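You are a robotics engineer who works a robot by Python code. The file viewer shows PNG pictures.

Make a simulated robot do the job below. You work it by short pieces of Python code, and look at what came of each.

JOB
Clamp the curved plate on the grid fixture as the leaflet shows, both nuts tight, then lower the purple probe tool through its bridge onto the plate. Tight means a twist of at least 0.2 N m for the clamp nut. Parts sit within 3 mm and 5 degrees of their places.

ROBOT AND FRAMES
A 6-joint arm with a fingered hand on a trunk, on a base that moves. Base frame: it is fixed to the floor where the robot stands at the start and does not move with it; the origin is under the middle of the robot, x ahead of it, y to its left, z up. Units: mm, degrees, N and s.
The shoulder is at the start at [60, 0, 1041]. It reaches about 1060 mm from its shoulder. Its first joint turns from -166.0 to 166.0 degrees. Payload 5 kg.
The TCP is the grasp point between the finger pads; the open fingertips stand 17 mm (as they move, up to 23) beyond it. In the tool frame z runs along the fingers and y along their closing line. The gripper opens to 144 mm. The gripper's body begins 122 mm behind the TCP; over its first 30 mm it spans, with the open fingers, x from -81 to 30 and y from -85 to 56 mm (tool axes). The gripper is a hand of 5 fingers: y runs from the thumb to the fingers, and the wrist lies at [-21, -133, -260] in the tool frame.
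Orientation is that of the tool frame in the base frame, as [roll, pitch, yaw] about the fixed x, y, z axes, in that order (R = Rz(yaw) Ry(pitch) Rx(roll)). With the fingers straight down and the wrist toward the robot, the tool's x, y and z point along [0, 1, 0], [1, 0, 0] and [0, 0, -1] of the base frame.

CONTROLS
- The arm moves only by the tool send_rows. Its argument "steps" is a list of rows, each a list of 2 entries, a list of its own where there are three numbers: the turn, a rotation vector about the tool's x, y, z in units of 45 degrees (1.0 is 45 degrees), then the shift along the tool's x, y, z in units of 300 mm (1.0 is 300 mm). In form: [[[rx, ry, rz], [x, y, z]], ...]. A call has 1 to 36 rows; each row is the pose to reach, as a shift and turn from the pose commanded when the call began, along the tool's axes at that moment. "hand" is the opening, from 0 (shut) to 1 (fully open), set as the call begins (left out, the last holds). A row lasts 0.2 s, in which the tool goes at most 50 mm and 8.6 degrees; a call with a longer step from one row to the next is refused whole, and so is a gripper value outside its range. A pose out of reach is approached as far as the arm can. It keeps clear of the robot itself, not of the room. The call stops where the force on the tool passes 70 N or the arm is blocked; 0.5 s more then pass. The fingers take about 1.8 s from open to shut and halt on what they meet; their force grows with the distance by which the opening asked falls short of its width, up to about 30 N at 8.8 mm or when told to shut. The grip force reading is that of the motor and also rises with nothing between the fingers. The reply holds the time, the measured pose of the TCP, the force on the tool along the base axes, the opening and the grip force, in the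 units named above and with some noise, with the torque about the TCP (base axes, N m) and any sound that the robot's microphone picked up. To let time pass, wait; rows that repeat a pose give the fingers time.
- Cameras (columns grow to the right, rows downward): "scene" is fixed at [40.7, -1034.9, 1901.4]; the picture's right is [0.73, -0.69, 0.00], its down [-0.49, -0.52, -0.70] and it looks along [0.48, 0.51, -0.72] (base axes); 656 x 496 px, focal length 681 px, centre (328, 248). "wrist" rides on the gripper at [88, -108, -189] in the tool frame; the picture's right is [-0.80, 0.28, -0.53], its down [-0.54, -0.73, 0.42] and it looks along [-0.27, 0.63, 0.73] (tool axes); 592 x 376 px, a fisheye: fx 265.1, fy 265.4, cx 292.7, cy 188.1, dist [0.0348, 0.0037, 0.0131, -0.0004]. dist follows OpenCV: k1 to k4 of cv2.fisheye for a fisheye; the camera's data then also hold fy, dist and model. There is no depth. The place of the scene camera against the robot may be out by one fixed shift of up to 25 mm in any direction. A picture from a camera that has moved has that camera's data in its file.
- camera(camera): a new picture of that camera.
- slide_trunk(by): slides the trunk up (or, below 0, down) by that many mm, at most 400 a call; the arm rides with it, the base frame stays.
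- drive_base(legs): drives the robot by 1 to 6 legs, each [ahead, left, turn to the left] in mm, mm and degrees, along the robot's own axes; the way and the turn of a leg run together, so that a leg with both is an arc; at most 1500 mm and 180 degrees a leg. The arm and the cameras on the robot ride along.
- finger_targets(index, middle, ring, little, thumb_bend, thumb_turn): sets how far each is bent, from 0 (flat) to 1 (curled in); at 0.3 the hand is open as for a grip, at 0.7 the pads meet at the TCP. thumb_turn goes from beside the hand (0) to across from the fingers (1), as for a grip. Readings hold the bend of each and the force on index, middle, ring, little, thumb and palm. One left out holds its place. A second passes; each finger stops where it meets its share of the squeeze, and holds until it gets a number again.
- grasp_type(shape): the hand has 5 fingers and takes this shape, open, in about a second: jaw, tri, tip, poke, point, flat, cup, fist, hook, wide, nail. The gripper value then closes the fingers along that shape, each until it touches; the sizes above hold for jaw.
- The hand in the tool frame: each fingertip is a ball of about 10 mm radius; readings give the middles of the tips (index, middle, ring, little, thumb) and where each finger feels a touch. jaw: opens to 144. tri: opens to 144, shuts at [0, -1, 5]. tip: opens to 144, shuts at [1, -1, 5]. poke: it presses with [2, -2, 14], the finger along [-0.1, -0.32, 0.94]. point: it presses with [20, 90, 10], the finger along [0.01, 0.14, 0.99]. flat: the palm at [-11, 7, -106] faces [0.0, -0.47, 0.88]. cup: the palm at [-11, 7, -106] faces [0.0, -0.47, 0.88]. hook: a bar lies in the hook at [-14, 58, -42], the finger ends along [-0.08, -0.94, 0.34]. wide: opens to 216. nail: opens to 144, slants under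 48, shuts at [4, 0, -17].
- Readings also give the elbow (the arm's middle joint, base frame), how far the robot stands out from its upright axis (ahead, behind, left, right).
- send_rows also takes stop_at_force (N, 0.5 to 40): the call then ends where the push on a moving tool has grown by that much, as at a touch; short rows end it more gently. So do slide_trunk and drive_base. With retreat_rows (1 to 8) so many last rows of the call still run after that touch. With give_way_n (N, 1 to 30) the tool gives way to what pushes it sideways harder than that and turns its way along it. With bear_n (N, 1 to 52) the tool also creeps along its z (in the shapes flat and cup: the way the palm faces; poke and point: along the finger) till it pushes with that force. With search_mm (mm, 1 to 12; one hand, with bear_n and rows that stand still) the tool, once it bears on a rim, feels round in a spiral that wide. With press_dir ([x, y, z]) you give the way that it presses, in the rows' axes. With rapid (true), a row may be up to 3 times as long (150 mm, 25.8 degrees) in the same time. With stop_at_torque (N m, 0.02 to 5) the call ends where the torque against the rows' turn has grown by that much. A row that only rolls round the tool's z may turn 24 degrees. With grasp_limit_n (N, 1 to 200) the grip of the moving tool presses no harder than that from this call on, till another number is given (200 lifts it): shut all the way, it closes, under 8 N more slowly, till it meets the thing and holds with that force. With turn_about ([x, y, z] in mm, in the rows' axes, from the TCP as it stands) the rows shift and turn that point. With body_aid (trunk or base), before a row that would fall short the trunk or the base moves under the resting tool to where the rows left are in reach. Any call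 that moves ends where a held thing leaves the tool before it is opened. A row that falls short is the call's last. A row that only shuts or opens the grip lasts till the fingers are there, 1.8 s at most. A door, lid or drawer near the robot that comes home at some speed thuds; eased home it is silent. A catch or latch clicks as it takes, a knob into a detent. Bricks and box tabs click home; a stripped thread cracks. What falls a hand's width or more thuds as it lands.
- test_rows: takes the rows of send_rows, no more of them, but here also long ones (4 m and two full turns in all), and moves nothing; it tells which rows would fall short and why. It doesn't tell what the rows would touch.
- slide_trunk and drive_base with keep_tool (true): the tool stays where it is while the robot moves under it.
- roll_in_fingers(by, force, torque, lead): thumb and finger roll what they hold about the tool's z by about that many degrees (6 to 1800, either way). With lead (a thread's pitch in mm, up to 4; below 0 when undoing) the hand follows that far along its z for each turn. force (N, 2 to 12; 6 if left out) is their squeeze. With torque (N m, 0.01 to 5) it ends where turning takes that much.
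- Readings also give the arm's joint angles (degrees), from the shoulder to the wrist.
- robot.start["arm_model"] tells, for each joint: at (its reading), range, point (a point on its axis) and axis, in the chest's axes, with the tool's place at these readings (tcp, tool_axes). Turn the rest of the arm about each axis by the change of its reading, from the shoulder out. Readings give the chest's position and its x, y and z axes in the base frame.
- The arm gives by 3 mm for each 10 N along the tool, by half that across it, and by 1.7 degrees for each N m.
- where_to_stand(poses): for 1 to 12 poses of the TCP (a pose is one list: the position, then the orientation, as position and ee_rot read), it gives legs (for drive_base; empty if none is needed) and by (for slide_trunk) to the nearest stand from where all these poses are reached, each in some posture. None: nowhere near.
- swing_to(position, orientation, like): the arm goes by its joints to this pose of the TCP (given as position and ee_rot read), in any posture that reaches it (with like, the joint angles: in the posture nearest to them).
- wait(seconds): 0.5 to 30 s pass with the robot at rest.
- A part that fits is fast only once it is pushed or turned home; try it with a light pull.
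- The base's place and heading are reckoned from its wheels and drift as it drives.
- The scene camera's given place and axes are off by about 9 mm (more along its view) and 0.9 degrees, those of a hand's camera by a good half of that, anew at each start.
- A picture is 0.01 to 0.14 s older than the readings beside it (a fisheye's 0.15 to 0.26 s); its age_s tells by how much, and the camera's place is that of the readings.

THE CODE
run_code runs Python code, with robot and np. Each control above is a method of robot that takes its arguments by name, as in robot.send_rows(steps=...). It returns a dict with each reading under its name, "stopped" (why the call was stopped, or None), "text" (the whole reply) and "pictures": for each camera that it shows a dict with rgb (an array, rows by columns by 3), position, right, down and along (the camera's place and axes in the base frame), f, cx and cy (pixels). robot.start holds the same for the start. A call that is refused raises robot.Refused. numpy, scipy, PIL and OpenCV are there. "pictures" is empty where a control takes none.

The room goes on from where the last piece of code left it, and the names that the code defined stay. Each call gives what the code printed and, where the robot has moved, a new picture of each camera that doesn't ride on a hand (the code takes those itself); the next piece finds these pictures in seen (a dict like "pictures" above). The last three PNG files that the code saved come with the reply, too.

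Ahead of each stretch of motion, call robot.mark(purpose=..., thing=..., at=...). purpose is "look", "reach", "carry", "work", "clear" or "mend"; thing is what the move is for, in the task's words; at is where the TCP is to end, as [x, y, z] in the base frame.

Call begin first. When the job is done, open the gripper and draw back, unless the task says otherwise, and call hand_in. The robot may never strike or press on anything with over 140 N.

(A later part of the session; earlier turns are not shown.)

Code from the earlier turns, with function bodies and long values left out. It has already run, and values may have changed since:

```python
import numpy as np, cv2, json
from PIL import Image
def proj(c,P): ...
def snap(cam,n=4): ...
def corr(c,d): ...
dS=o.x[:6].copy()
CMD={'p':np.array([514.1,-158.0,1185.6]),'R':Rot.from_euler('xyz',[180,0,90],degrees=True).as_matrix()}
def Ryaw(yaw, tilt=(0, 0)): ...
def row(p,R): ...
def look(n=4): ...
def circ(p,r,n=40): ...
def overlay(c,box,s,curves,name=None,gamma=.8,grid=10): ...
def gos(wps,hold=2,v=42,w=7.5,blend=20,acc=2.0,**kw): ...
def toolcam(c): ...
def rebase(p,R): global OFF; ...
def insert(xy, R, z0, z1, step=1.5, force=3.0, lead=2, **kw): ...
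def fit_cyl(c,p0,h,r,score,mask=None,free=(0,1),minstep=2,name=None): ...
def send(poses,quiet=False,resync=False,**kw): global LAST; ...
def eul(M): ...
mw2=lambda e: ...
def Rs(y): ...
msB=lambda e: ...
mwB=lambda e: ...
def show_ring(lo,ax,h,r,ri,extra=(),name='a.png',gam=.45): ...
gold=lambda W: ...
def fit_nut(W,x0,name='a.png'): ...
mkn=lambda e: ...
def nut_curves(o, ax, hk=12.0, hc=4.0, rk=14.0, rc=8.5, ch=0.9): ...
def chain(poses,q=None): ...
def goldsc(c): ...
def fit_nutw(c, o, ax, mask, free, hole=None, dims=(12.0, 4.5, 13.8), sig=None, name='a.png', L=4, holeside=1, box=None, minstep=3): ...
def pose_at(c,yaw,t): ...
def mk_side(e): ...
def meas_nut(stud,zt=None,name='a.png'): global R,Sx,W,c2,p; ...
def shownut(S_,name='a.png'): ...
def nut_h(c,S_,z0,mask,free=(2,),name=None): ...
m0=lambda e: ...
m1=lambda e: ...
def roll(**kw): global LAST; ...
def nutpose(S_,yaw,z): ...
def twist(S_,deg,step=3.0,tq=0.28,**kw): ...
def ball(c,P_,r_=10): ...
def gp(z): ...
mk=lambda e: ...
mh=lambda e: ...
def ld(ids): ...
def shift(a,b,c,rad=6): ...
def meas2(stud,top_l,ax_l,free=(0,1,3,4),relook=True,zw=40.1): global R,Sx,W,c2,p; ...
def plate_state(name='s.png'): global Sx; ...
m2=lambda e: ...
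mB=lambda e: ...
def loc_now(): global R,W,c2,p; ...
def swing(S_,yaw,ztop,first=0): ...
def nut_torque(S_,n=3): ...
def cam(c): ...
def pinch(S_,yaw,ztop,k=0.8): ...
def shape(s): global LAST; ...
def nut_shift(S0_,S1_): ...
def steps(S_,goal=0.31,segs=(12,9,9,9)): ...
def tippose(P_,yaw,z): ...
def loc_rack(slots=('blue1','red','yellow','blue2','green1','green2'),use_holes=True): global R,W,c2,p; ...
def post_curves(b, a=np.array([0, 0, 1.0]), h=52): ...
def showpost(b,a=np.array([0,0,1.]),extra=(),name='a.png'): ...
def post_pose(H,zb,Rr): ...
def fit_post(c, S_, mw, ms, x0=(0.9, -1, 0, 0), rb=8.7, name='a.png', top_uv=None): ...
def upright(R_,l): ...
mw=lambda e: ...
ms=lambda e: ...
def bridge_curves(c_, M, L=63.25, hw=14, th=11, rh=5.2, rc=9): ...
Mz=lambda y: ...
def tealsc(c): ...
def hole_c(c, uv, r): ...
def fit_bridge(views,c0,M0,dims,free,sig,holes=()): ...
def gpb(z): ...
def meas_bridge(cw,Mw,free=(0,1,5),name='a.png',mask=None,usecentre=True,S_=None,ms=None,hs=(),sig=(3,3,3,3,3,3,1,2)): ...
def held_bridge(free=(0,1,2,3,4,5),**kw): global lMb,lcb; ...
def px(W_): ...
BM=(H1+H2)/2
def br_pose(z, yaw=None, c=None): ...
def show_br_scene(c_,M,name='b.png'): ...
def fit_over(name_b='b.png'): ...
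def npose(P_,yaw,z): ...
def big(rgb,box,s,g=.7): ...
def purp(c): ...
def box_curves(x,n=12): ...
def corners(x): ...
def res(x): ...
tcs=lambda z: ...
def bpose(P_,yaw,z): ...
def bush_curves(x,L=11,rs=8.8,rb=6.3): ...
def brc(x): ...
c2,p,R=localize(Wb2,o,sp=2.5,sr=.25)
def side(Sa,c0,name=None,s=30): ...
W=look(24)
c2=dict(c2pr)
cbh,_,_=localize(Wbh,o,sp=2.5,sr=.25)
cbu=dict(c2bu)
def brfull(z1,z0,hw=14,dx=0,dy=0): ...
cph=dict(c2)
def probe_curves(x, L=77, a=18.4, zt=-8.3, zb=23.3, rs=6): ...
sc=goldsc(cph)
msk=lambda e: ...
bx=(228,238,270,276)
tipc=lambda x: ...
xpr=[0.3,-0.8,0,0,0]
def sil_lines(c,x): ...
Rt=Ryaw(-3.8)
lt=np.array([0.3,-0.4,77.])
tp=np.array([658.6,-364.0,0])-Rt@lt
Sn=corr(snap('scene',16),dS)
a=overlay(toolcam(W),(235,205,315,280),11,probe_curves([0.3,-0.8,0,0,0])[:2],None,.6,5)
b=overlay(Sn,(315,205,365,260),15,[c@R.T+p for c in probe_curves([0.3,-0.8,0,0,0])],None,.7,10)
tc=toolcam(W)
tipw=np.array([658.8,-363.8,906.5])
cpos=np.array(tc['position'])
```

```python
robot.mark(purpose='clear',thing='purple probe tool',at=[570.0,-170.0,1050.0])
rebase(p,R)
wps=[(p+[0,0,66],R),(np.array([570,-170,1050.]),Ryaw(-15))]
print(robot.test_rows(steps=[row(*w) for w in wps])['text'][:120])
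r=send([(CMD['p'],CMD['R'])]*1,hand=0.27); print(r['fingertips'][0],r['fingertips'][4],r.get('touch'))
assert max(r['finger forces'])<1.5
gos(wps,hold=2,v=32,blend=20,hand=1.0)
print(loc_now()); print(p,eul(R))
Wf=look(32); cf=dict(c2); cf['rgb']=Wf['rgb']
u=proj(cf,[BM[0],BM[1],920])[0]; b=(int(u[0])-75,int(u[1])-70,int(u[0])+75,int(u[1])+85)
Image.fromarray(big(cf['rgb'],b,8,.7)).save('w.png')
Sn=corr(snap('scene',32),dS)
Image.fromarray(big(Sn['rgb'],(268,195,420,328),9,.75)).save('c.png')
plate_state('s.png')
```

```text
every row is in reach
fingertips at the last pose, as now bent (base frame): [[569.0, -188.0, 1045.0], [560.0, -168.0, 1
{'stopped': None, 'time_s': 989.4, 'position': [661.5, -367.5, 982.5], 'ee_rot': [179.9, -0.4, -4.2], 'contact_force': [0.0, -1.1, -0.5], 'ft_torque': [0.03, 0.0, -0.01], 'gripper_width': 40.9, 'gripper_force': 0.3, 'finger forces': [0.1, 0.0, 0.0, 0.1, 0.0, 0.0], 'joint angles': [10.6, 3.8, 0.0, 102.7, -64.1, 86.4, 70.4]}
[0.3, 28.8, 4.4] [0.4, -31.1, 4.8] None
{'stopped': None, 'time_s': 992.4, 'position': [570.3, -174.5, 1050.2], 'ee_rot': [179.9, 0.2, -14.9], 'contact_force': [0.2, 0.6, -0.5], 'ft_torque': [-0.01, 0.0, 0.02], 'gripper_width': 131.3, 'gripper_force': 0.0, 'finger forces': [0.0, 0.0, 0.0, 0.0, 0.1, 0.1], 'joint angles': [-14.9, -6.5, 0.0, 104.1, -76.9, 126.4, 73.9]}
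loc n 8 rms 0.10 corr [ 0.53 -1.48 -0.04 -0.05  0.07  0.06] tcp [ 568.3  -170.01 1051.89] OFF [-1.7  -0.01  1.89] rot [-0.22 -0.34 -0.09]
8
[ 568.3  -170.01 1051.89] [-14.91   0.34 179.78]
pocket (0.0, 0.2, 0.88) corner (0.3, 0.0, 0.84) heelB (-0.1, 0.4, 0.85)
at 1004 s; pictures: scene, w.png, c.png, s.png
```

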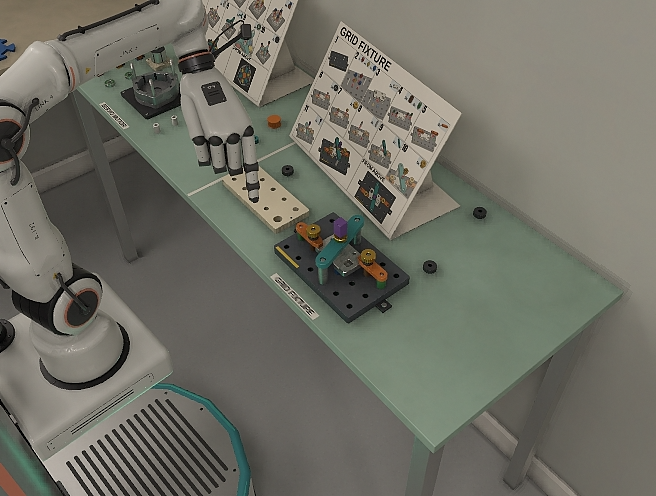

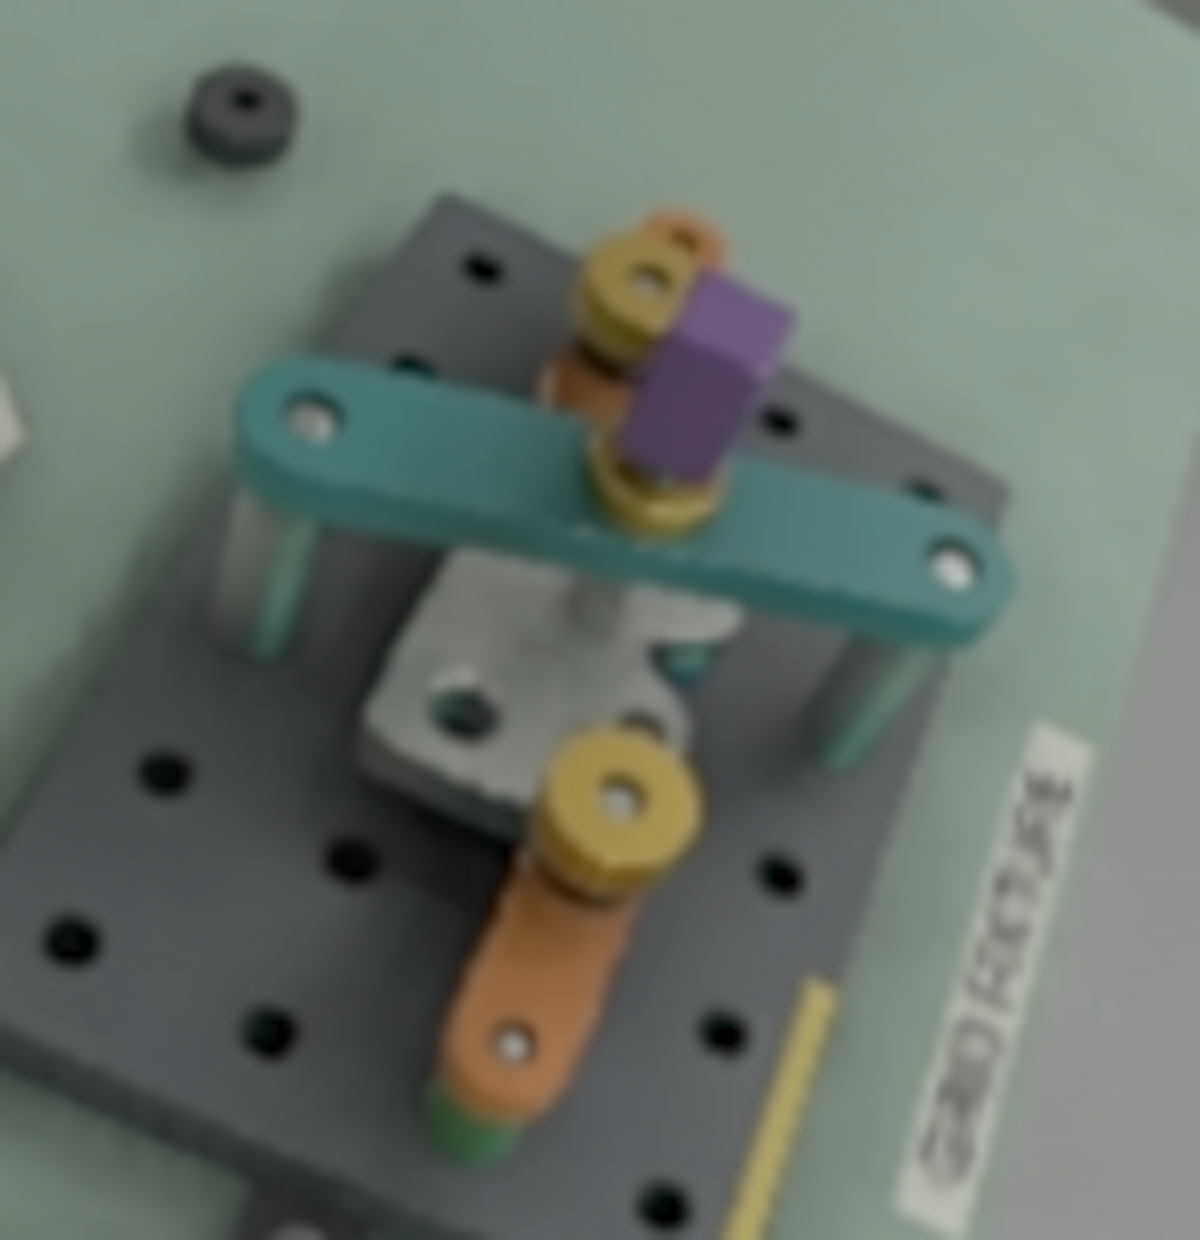

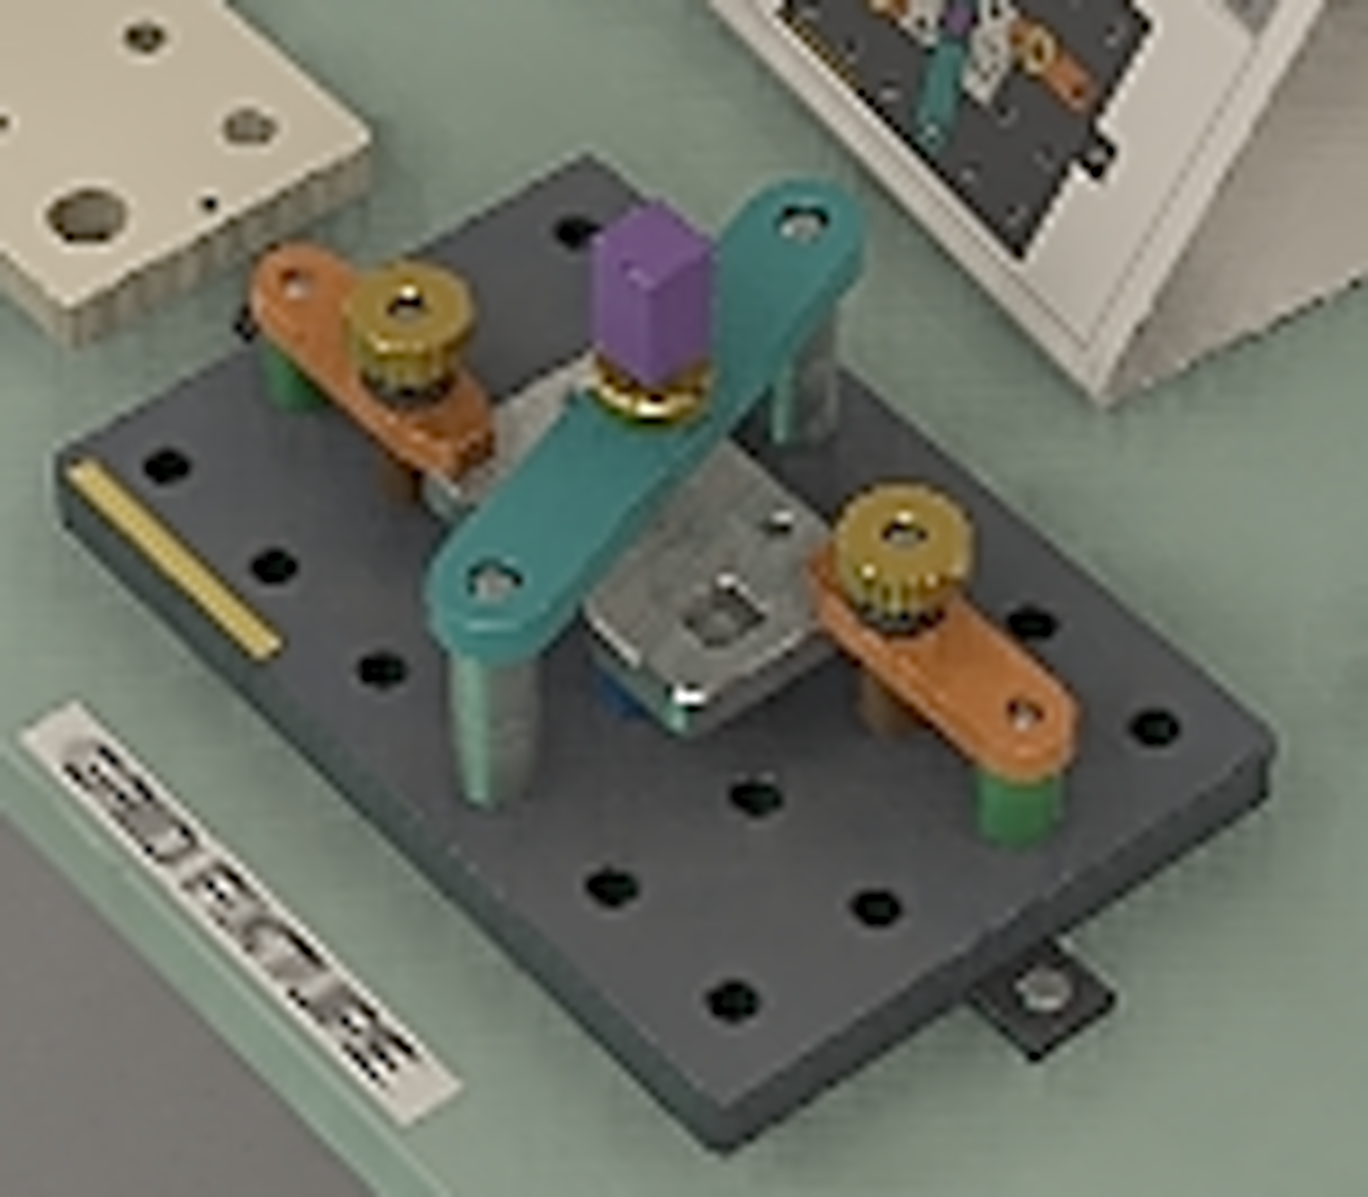

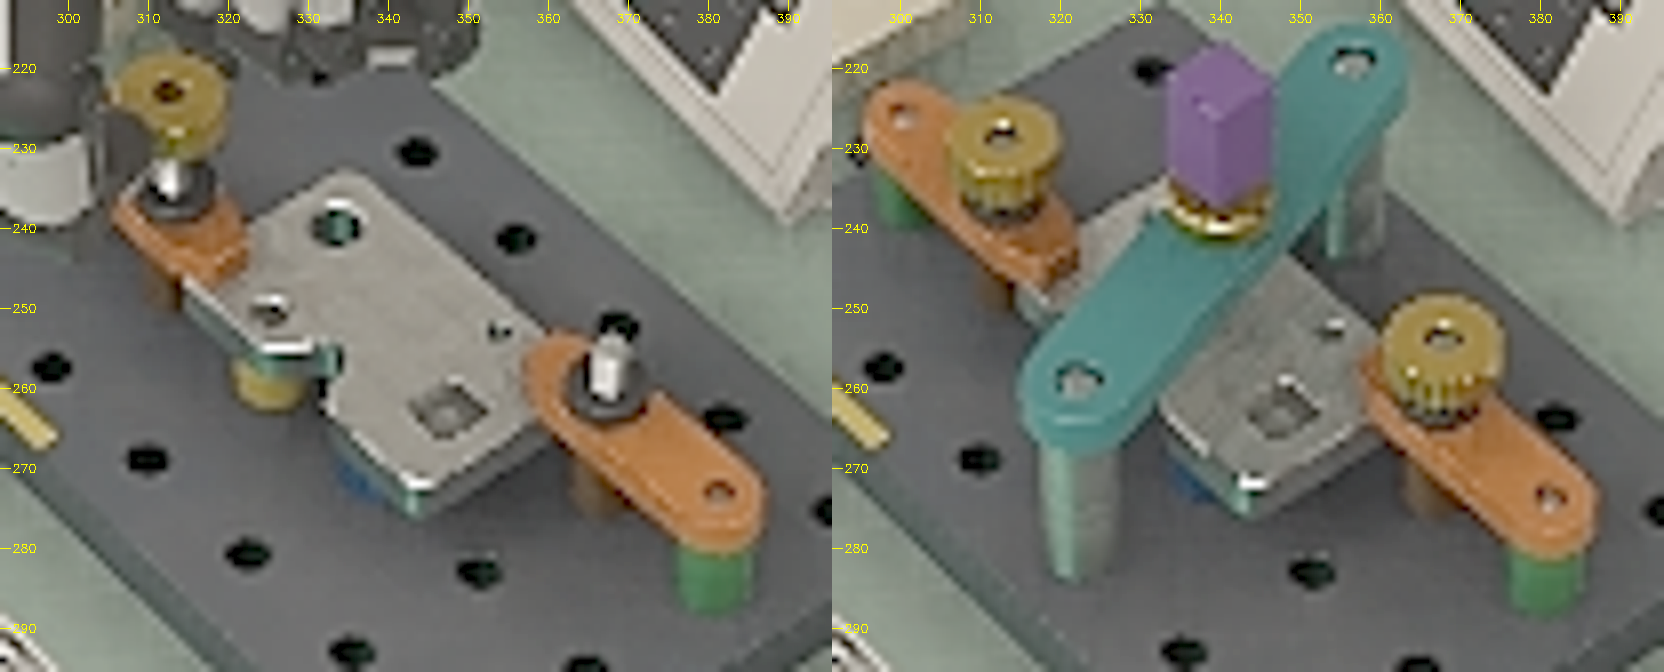

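```python
xf=[658.7,-363.9,-4.2,18.2,959,990.5]
cv=box_curves(xf)+[circ([658.7,-363.9,906.5],6,40),circ([658.7,-363.9,943.9],13,60),circ([658.7,-363.9,951.9],13,60)]
u=proj(cf,[BM[0],BM[1],948])[0]; b=(int(u[0])-24,int(u[1])-32,int(u[0])+26,int(u[1])+28)
Image.fromarray(np.hstack([overlay(cf,b,16,[],None,.6,10),overlay(cf,b,16,cv+brfull(943.9,932.4)[:1],None,.6,10)])).save('a.png')
overlay(Sn,(322,210,360,258),20,cv,'b.png',.7,10)
s0=robot.start['pictures']['scene']['rgb']
Image.fromarray(np.vstack([big(s0,(60,30,520,340),2.6,.85),big(Sn['rgb'],(60,30,520,340),2.6,.85)])).save('c.png')
```

```text
at 1004 s; pictures: a.png, b.png, c.png
```

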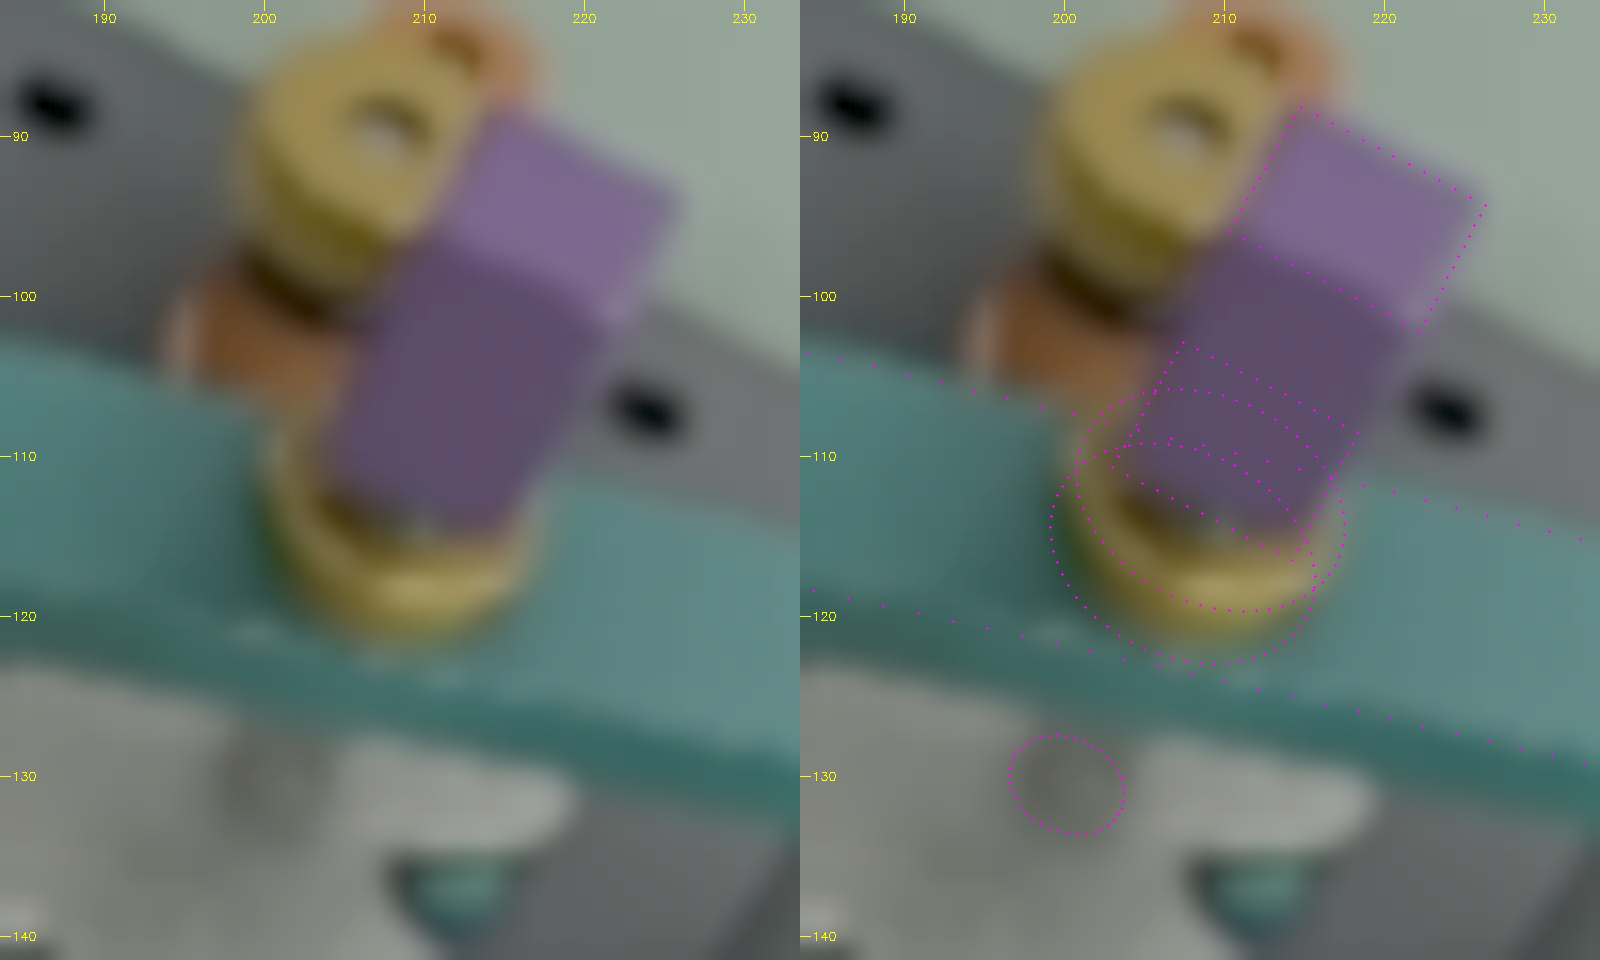

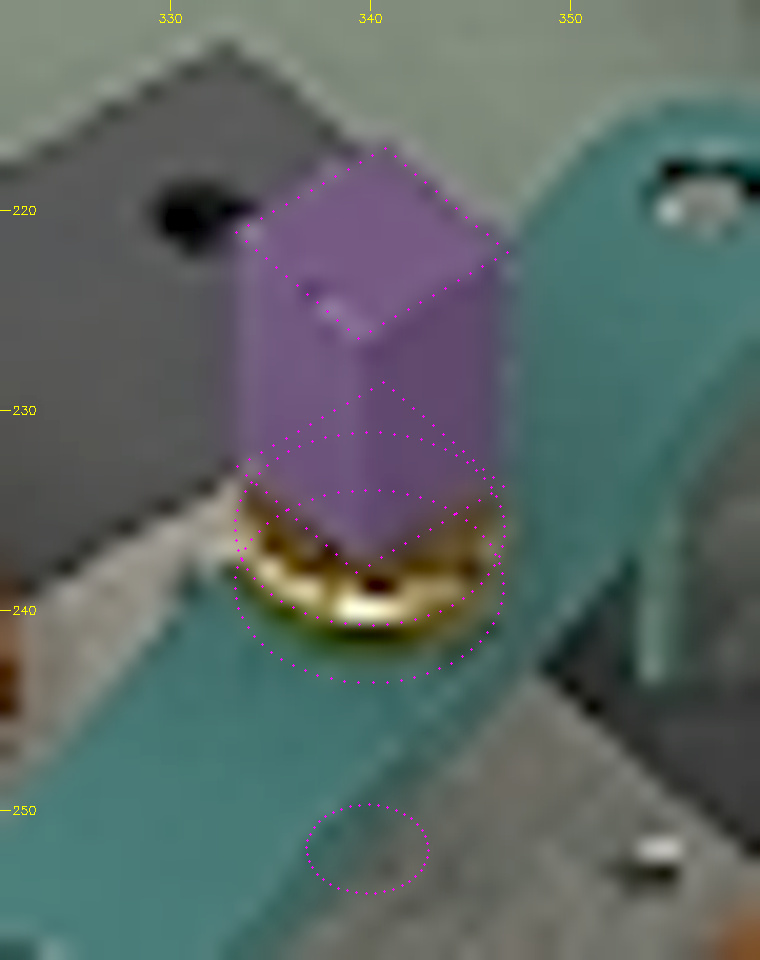

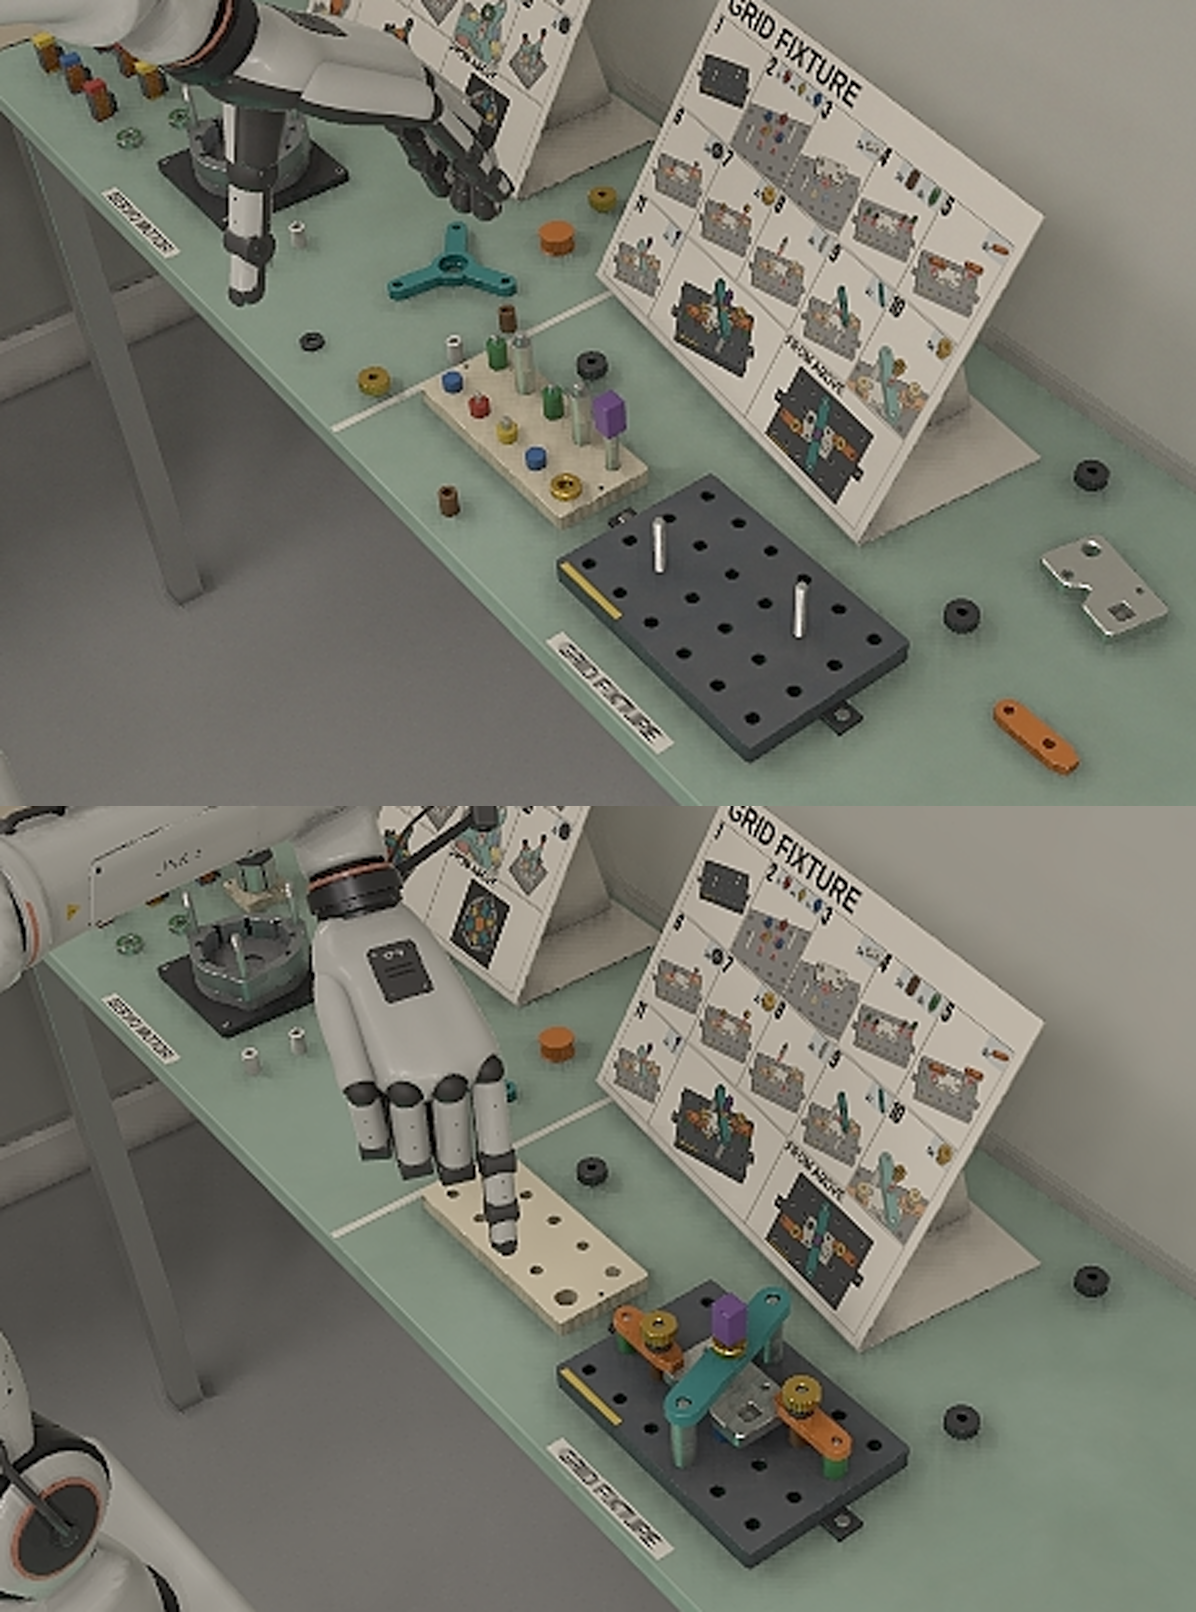

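```python
def rect_leaf(c,s=7):
    A=np.array([866,37,861.4]); B=np.array([786,-380,861.4]); e=(B-A)/np.linalg.norm(B-A)
    n=np.array([-e[1],e[0],0]); n=n if n[0]>0 else -n
    up=np.cos(np.radians(30))*np.array([0,0,1])+np.sin(np.radians(30))*n
    us=np.arange(255,430,1/s); vs=np.arange(125,-5,-1/s); U,V=np.meshgrid(us,vs)
    P_=A+U[...,None]*e+V[...,None]*up; uv=proj(c,P_.reshape(-1,3)).reshape(*U.shape,2).astype(np.float32)
    a=cv2.remap(c['rgb'],uv[...,0],uv[...,1],cv2.INTER_CUBIC); return ((a/255.)**.7*255).astype(np.uint8)
Image.fromarray(np.hstack([rect_leaf(cbu,5),rect_leaf(cbh,5)])).save('a.png')
```

```text
at 1004 s; pictures: a.png
```

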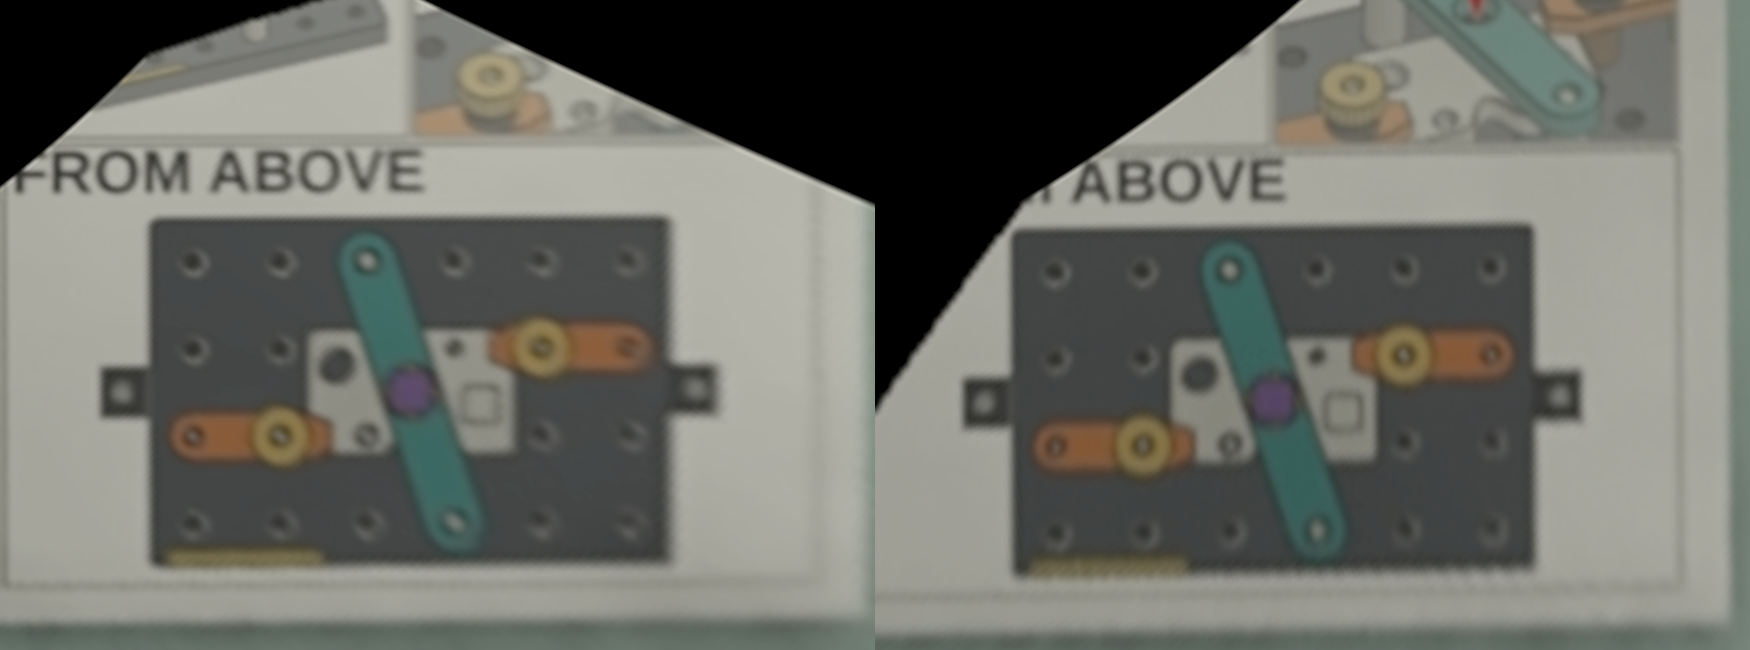

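Request:
hand_in()

```text
Handed in.
```

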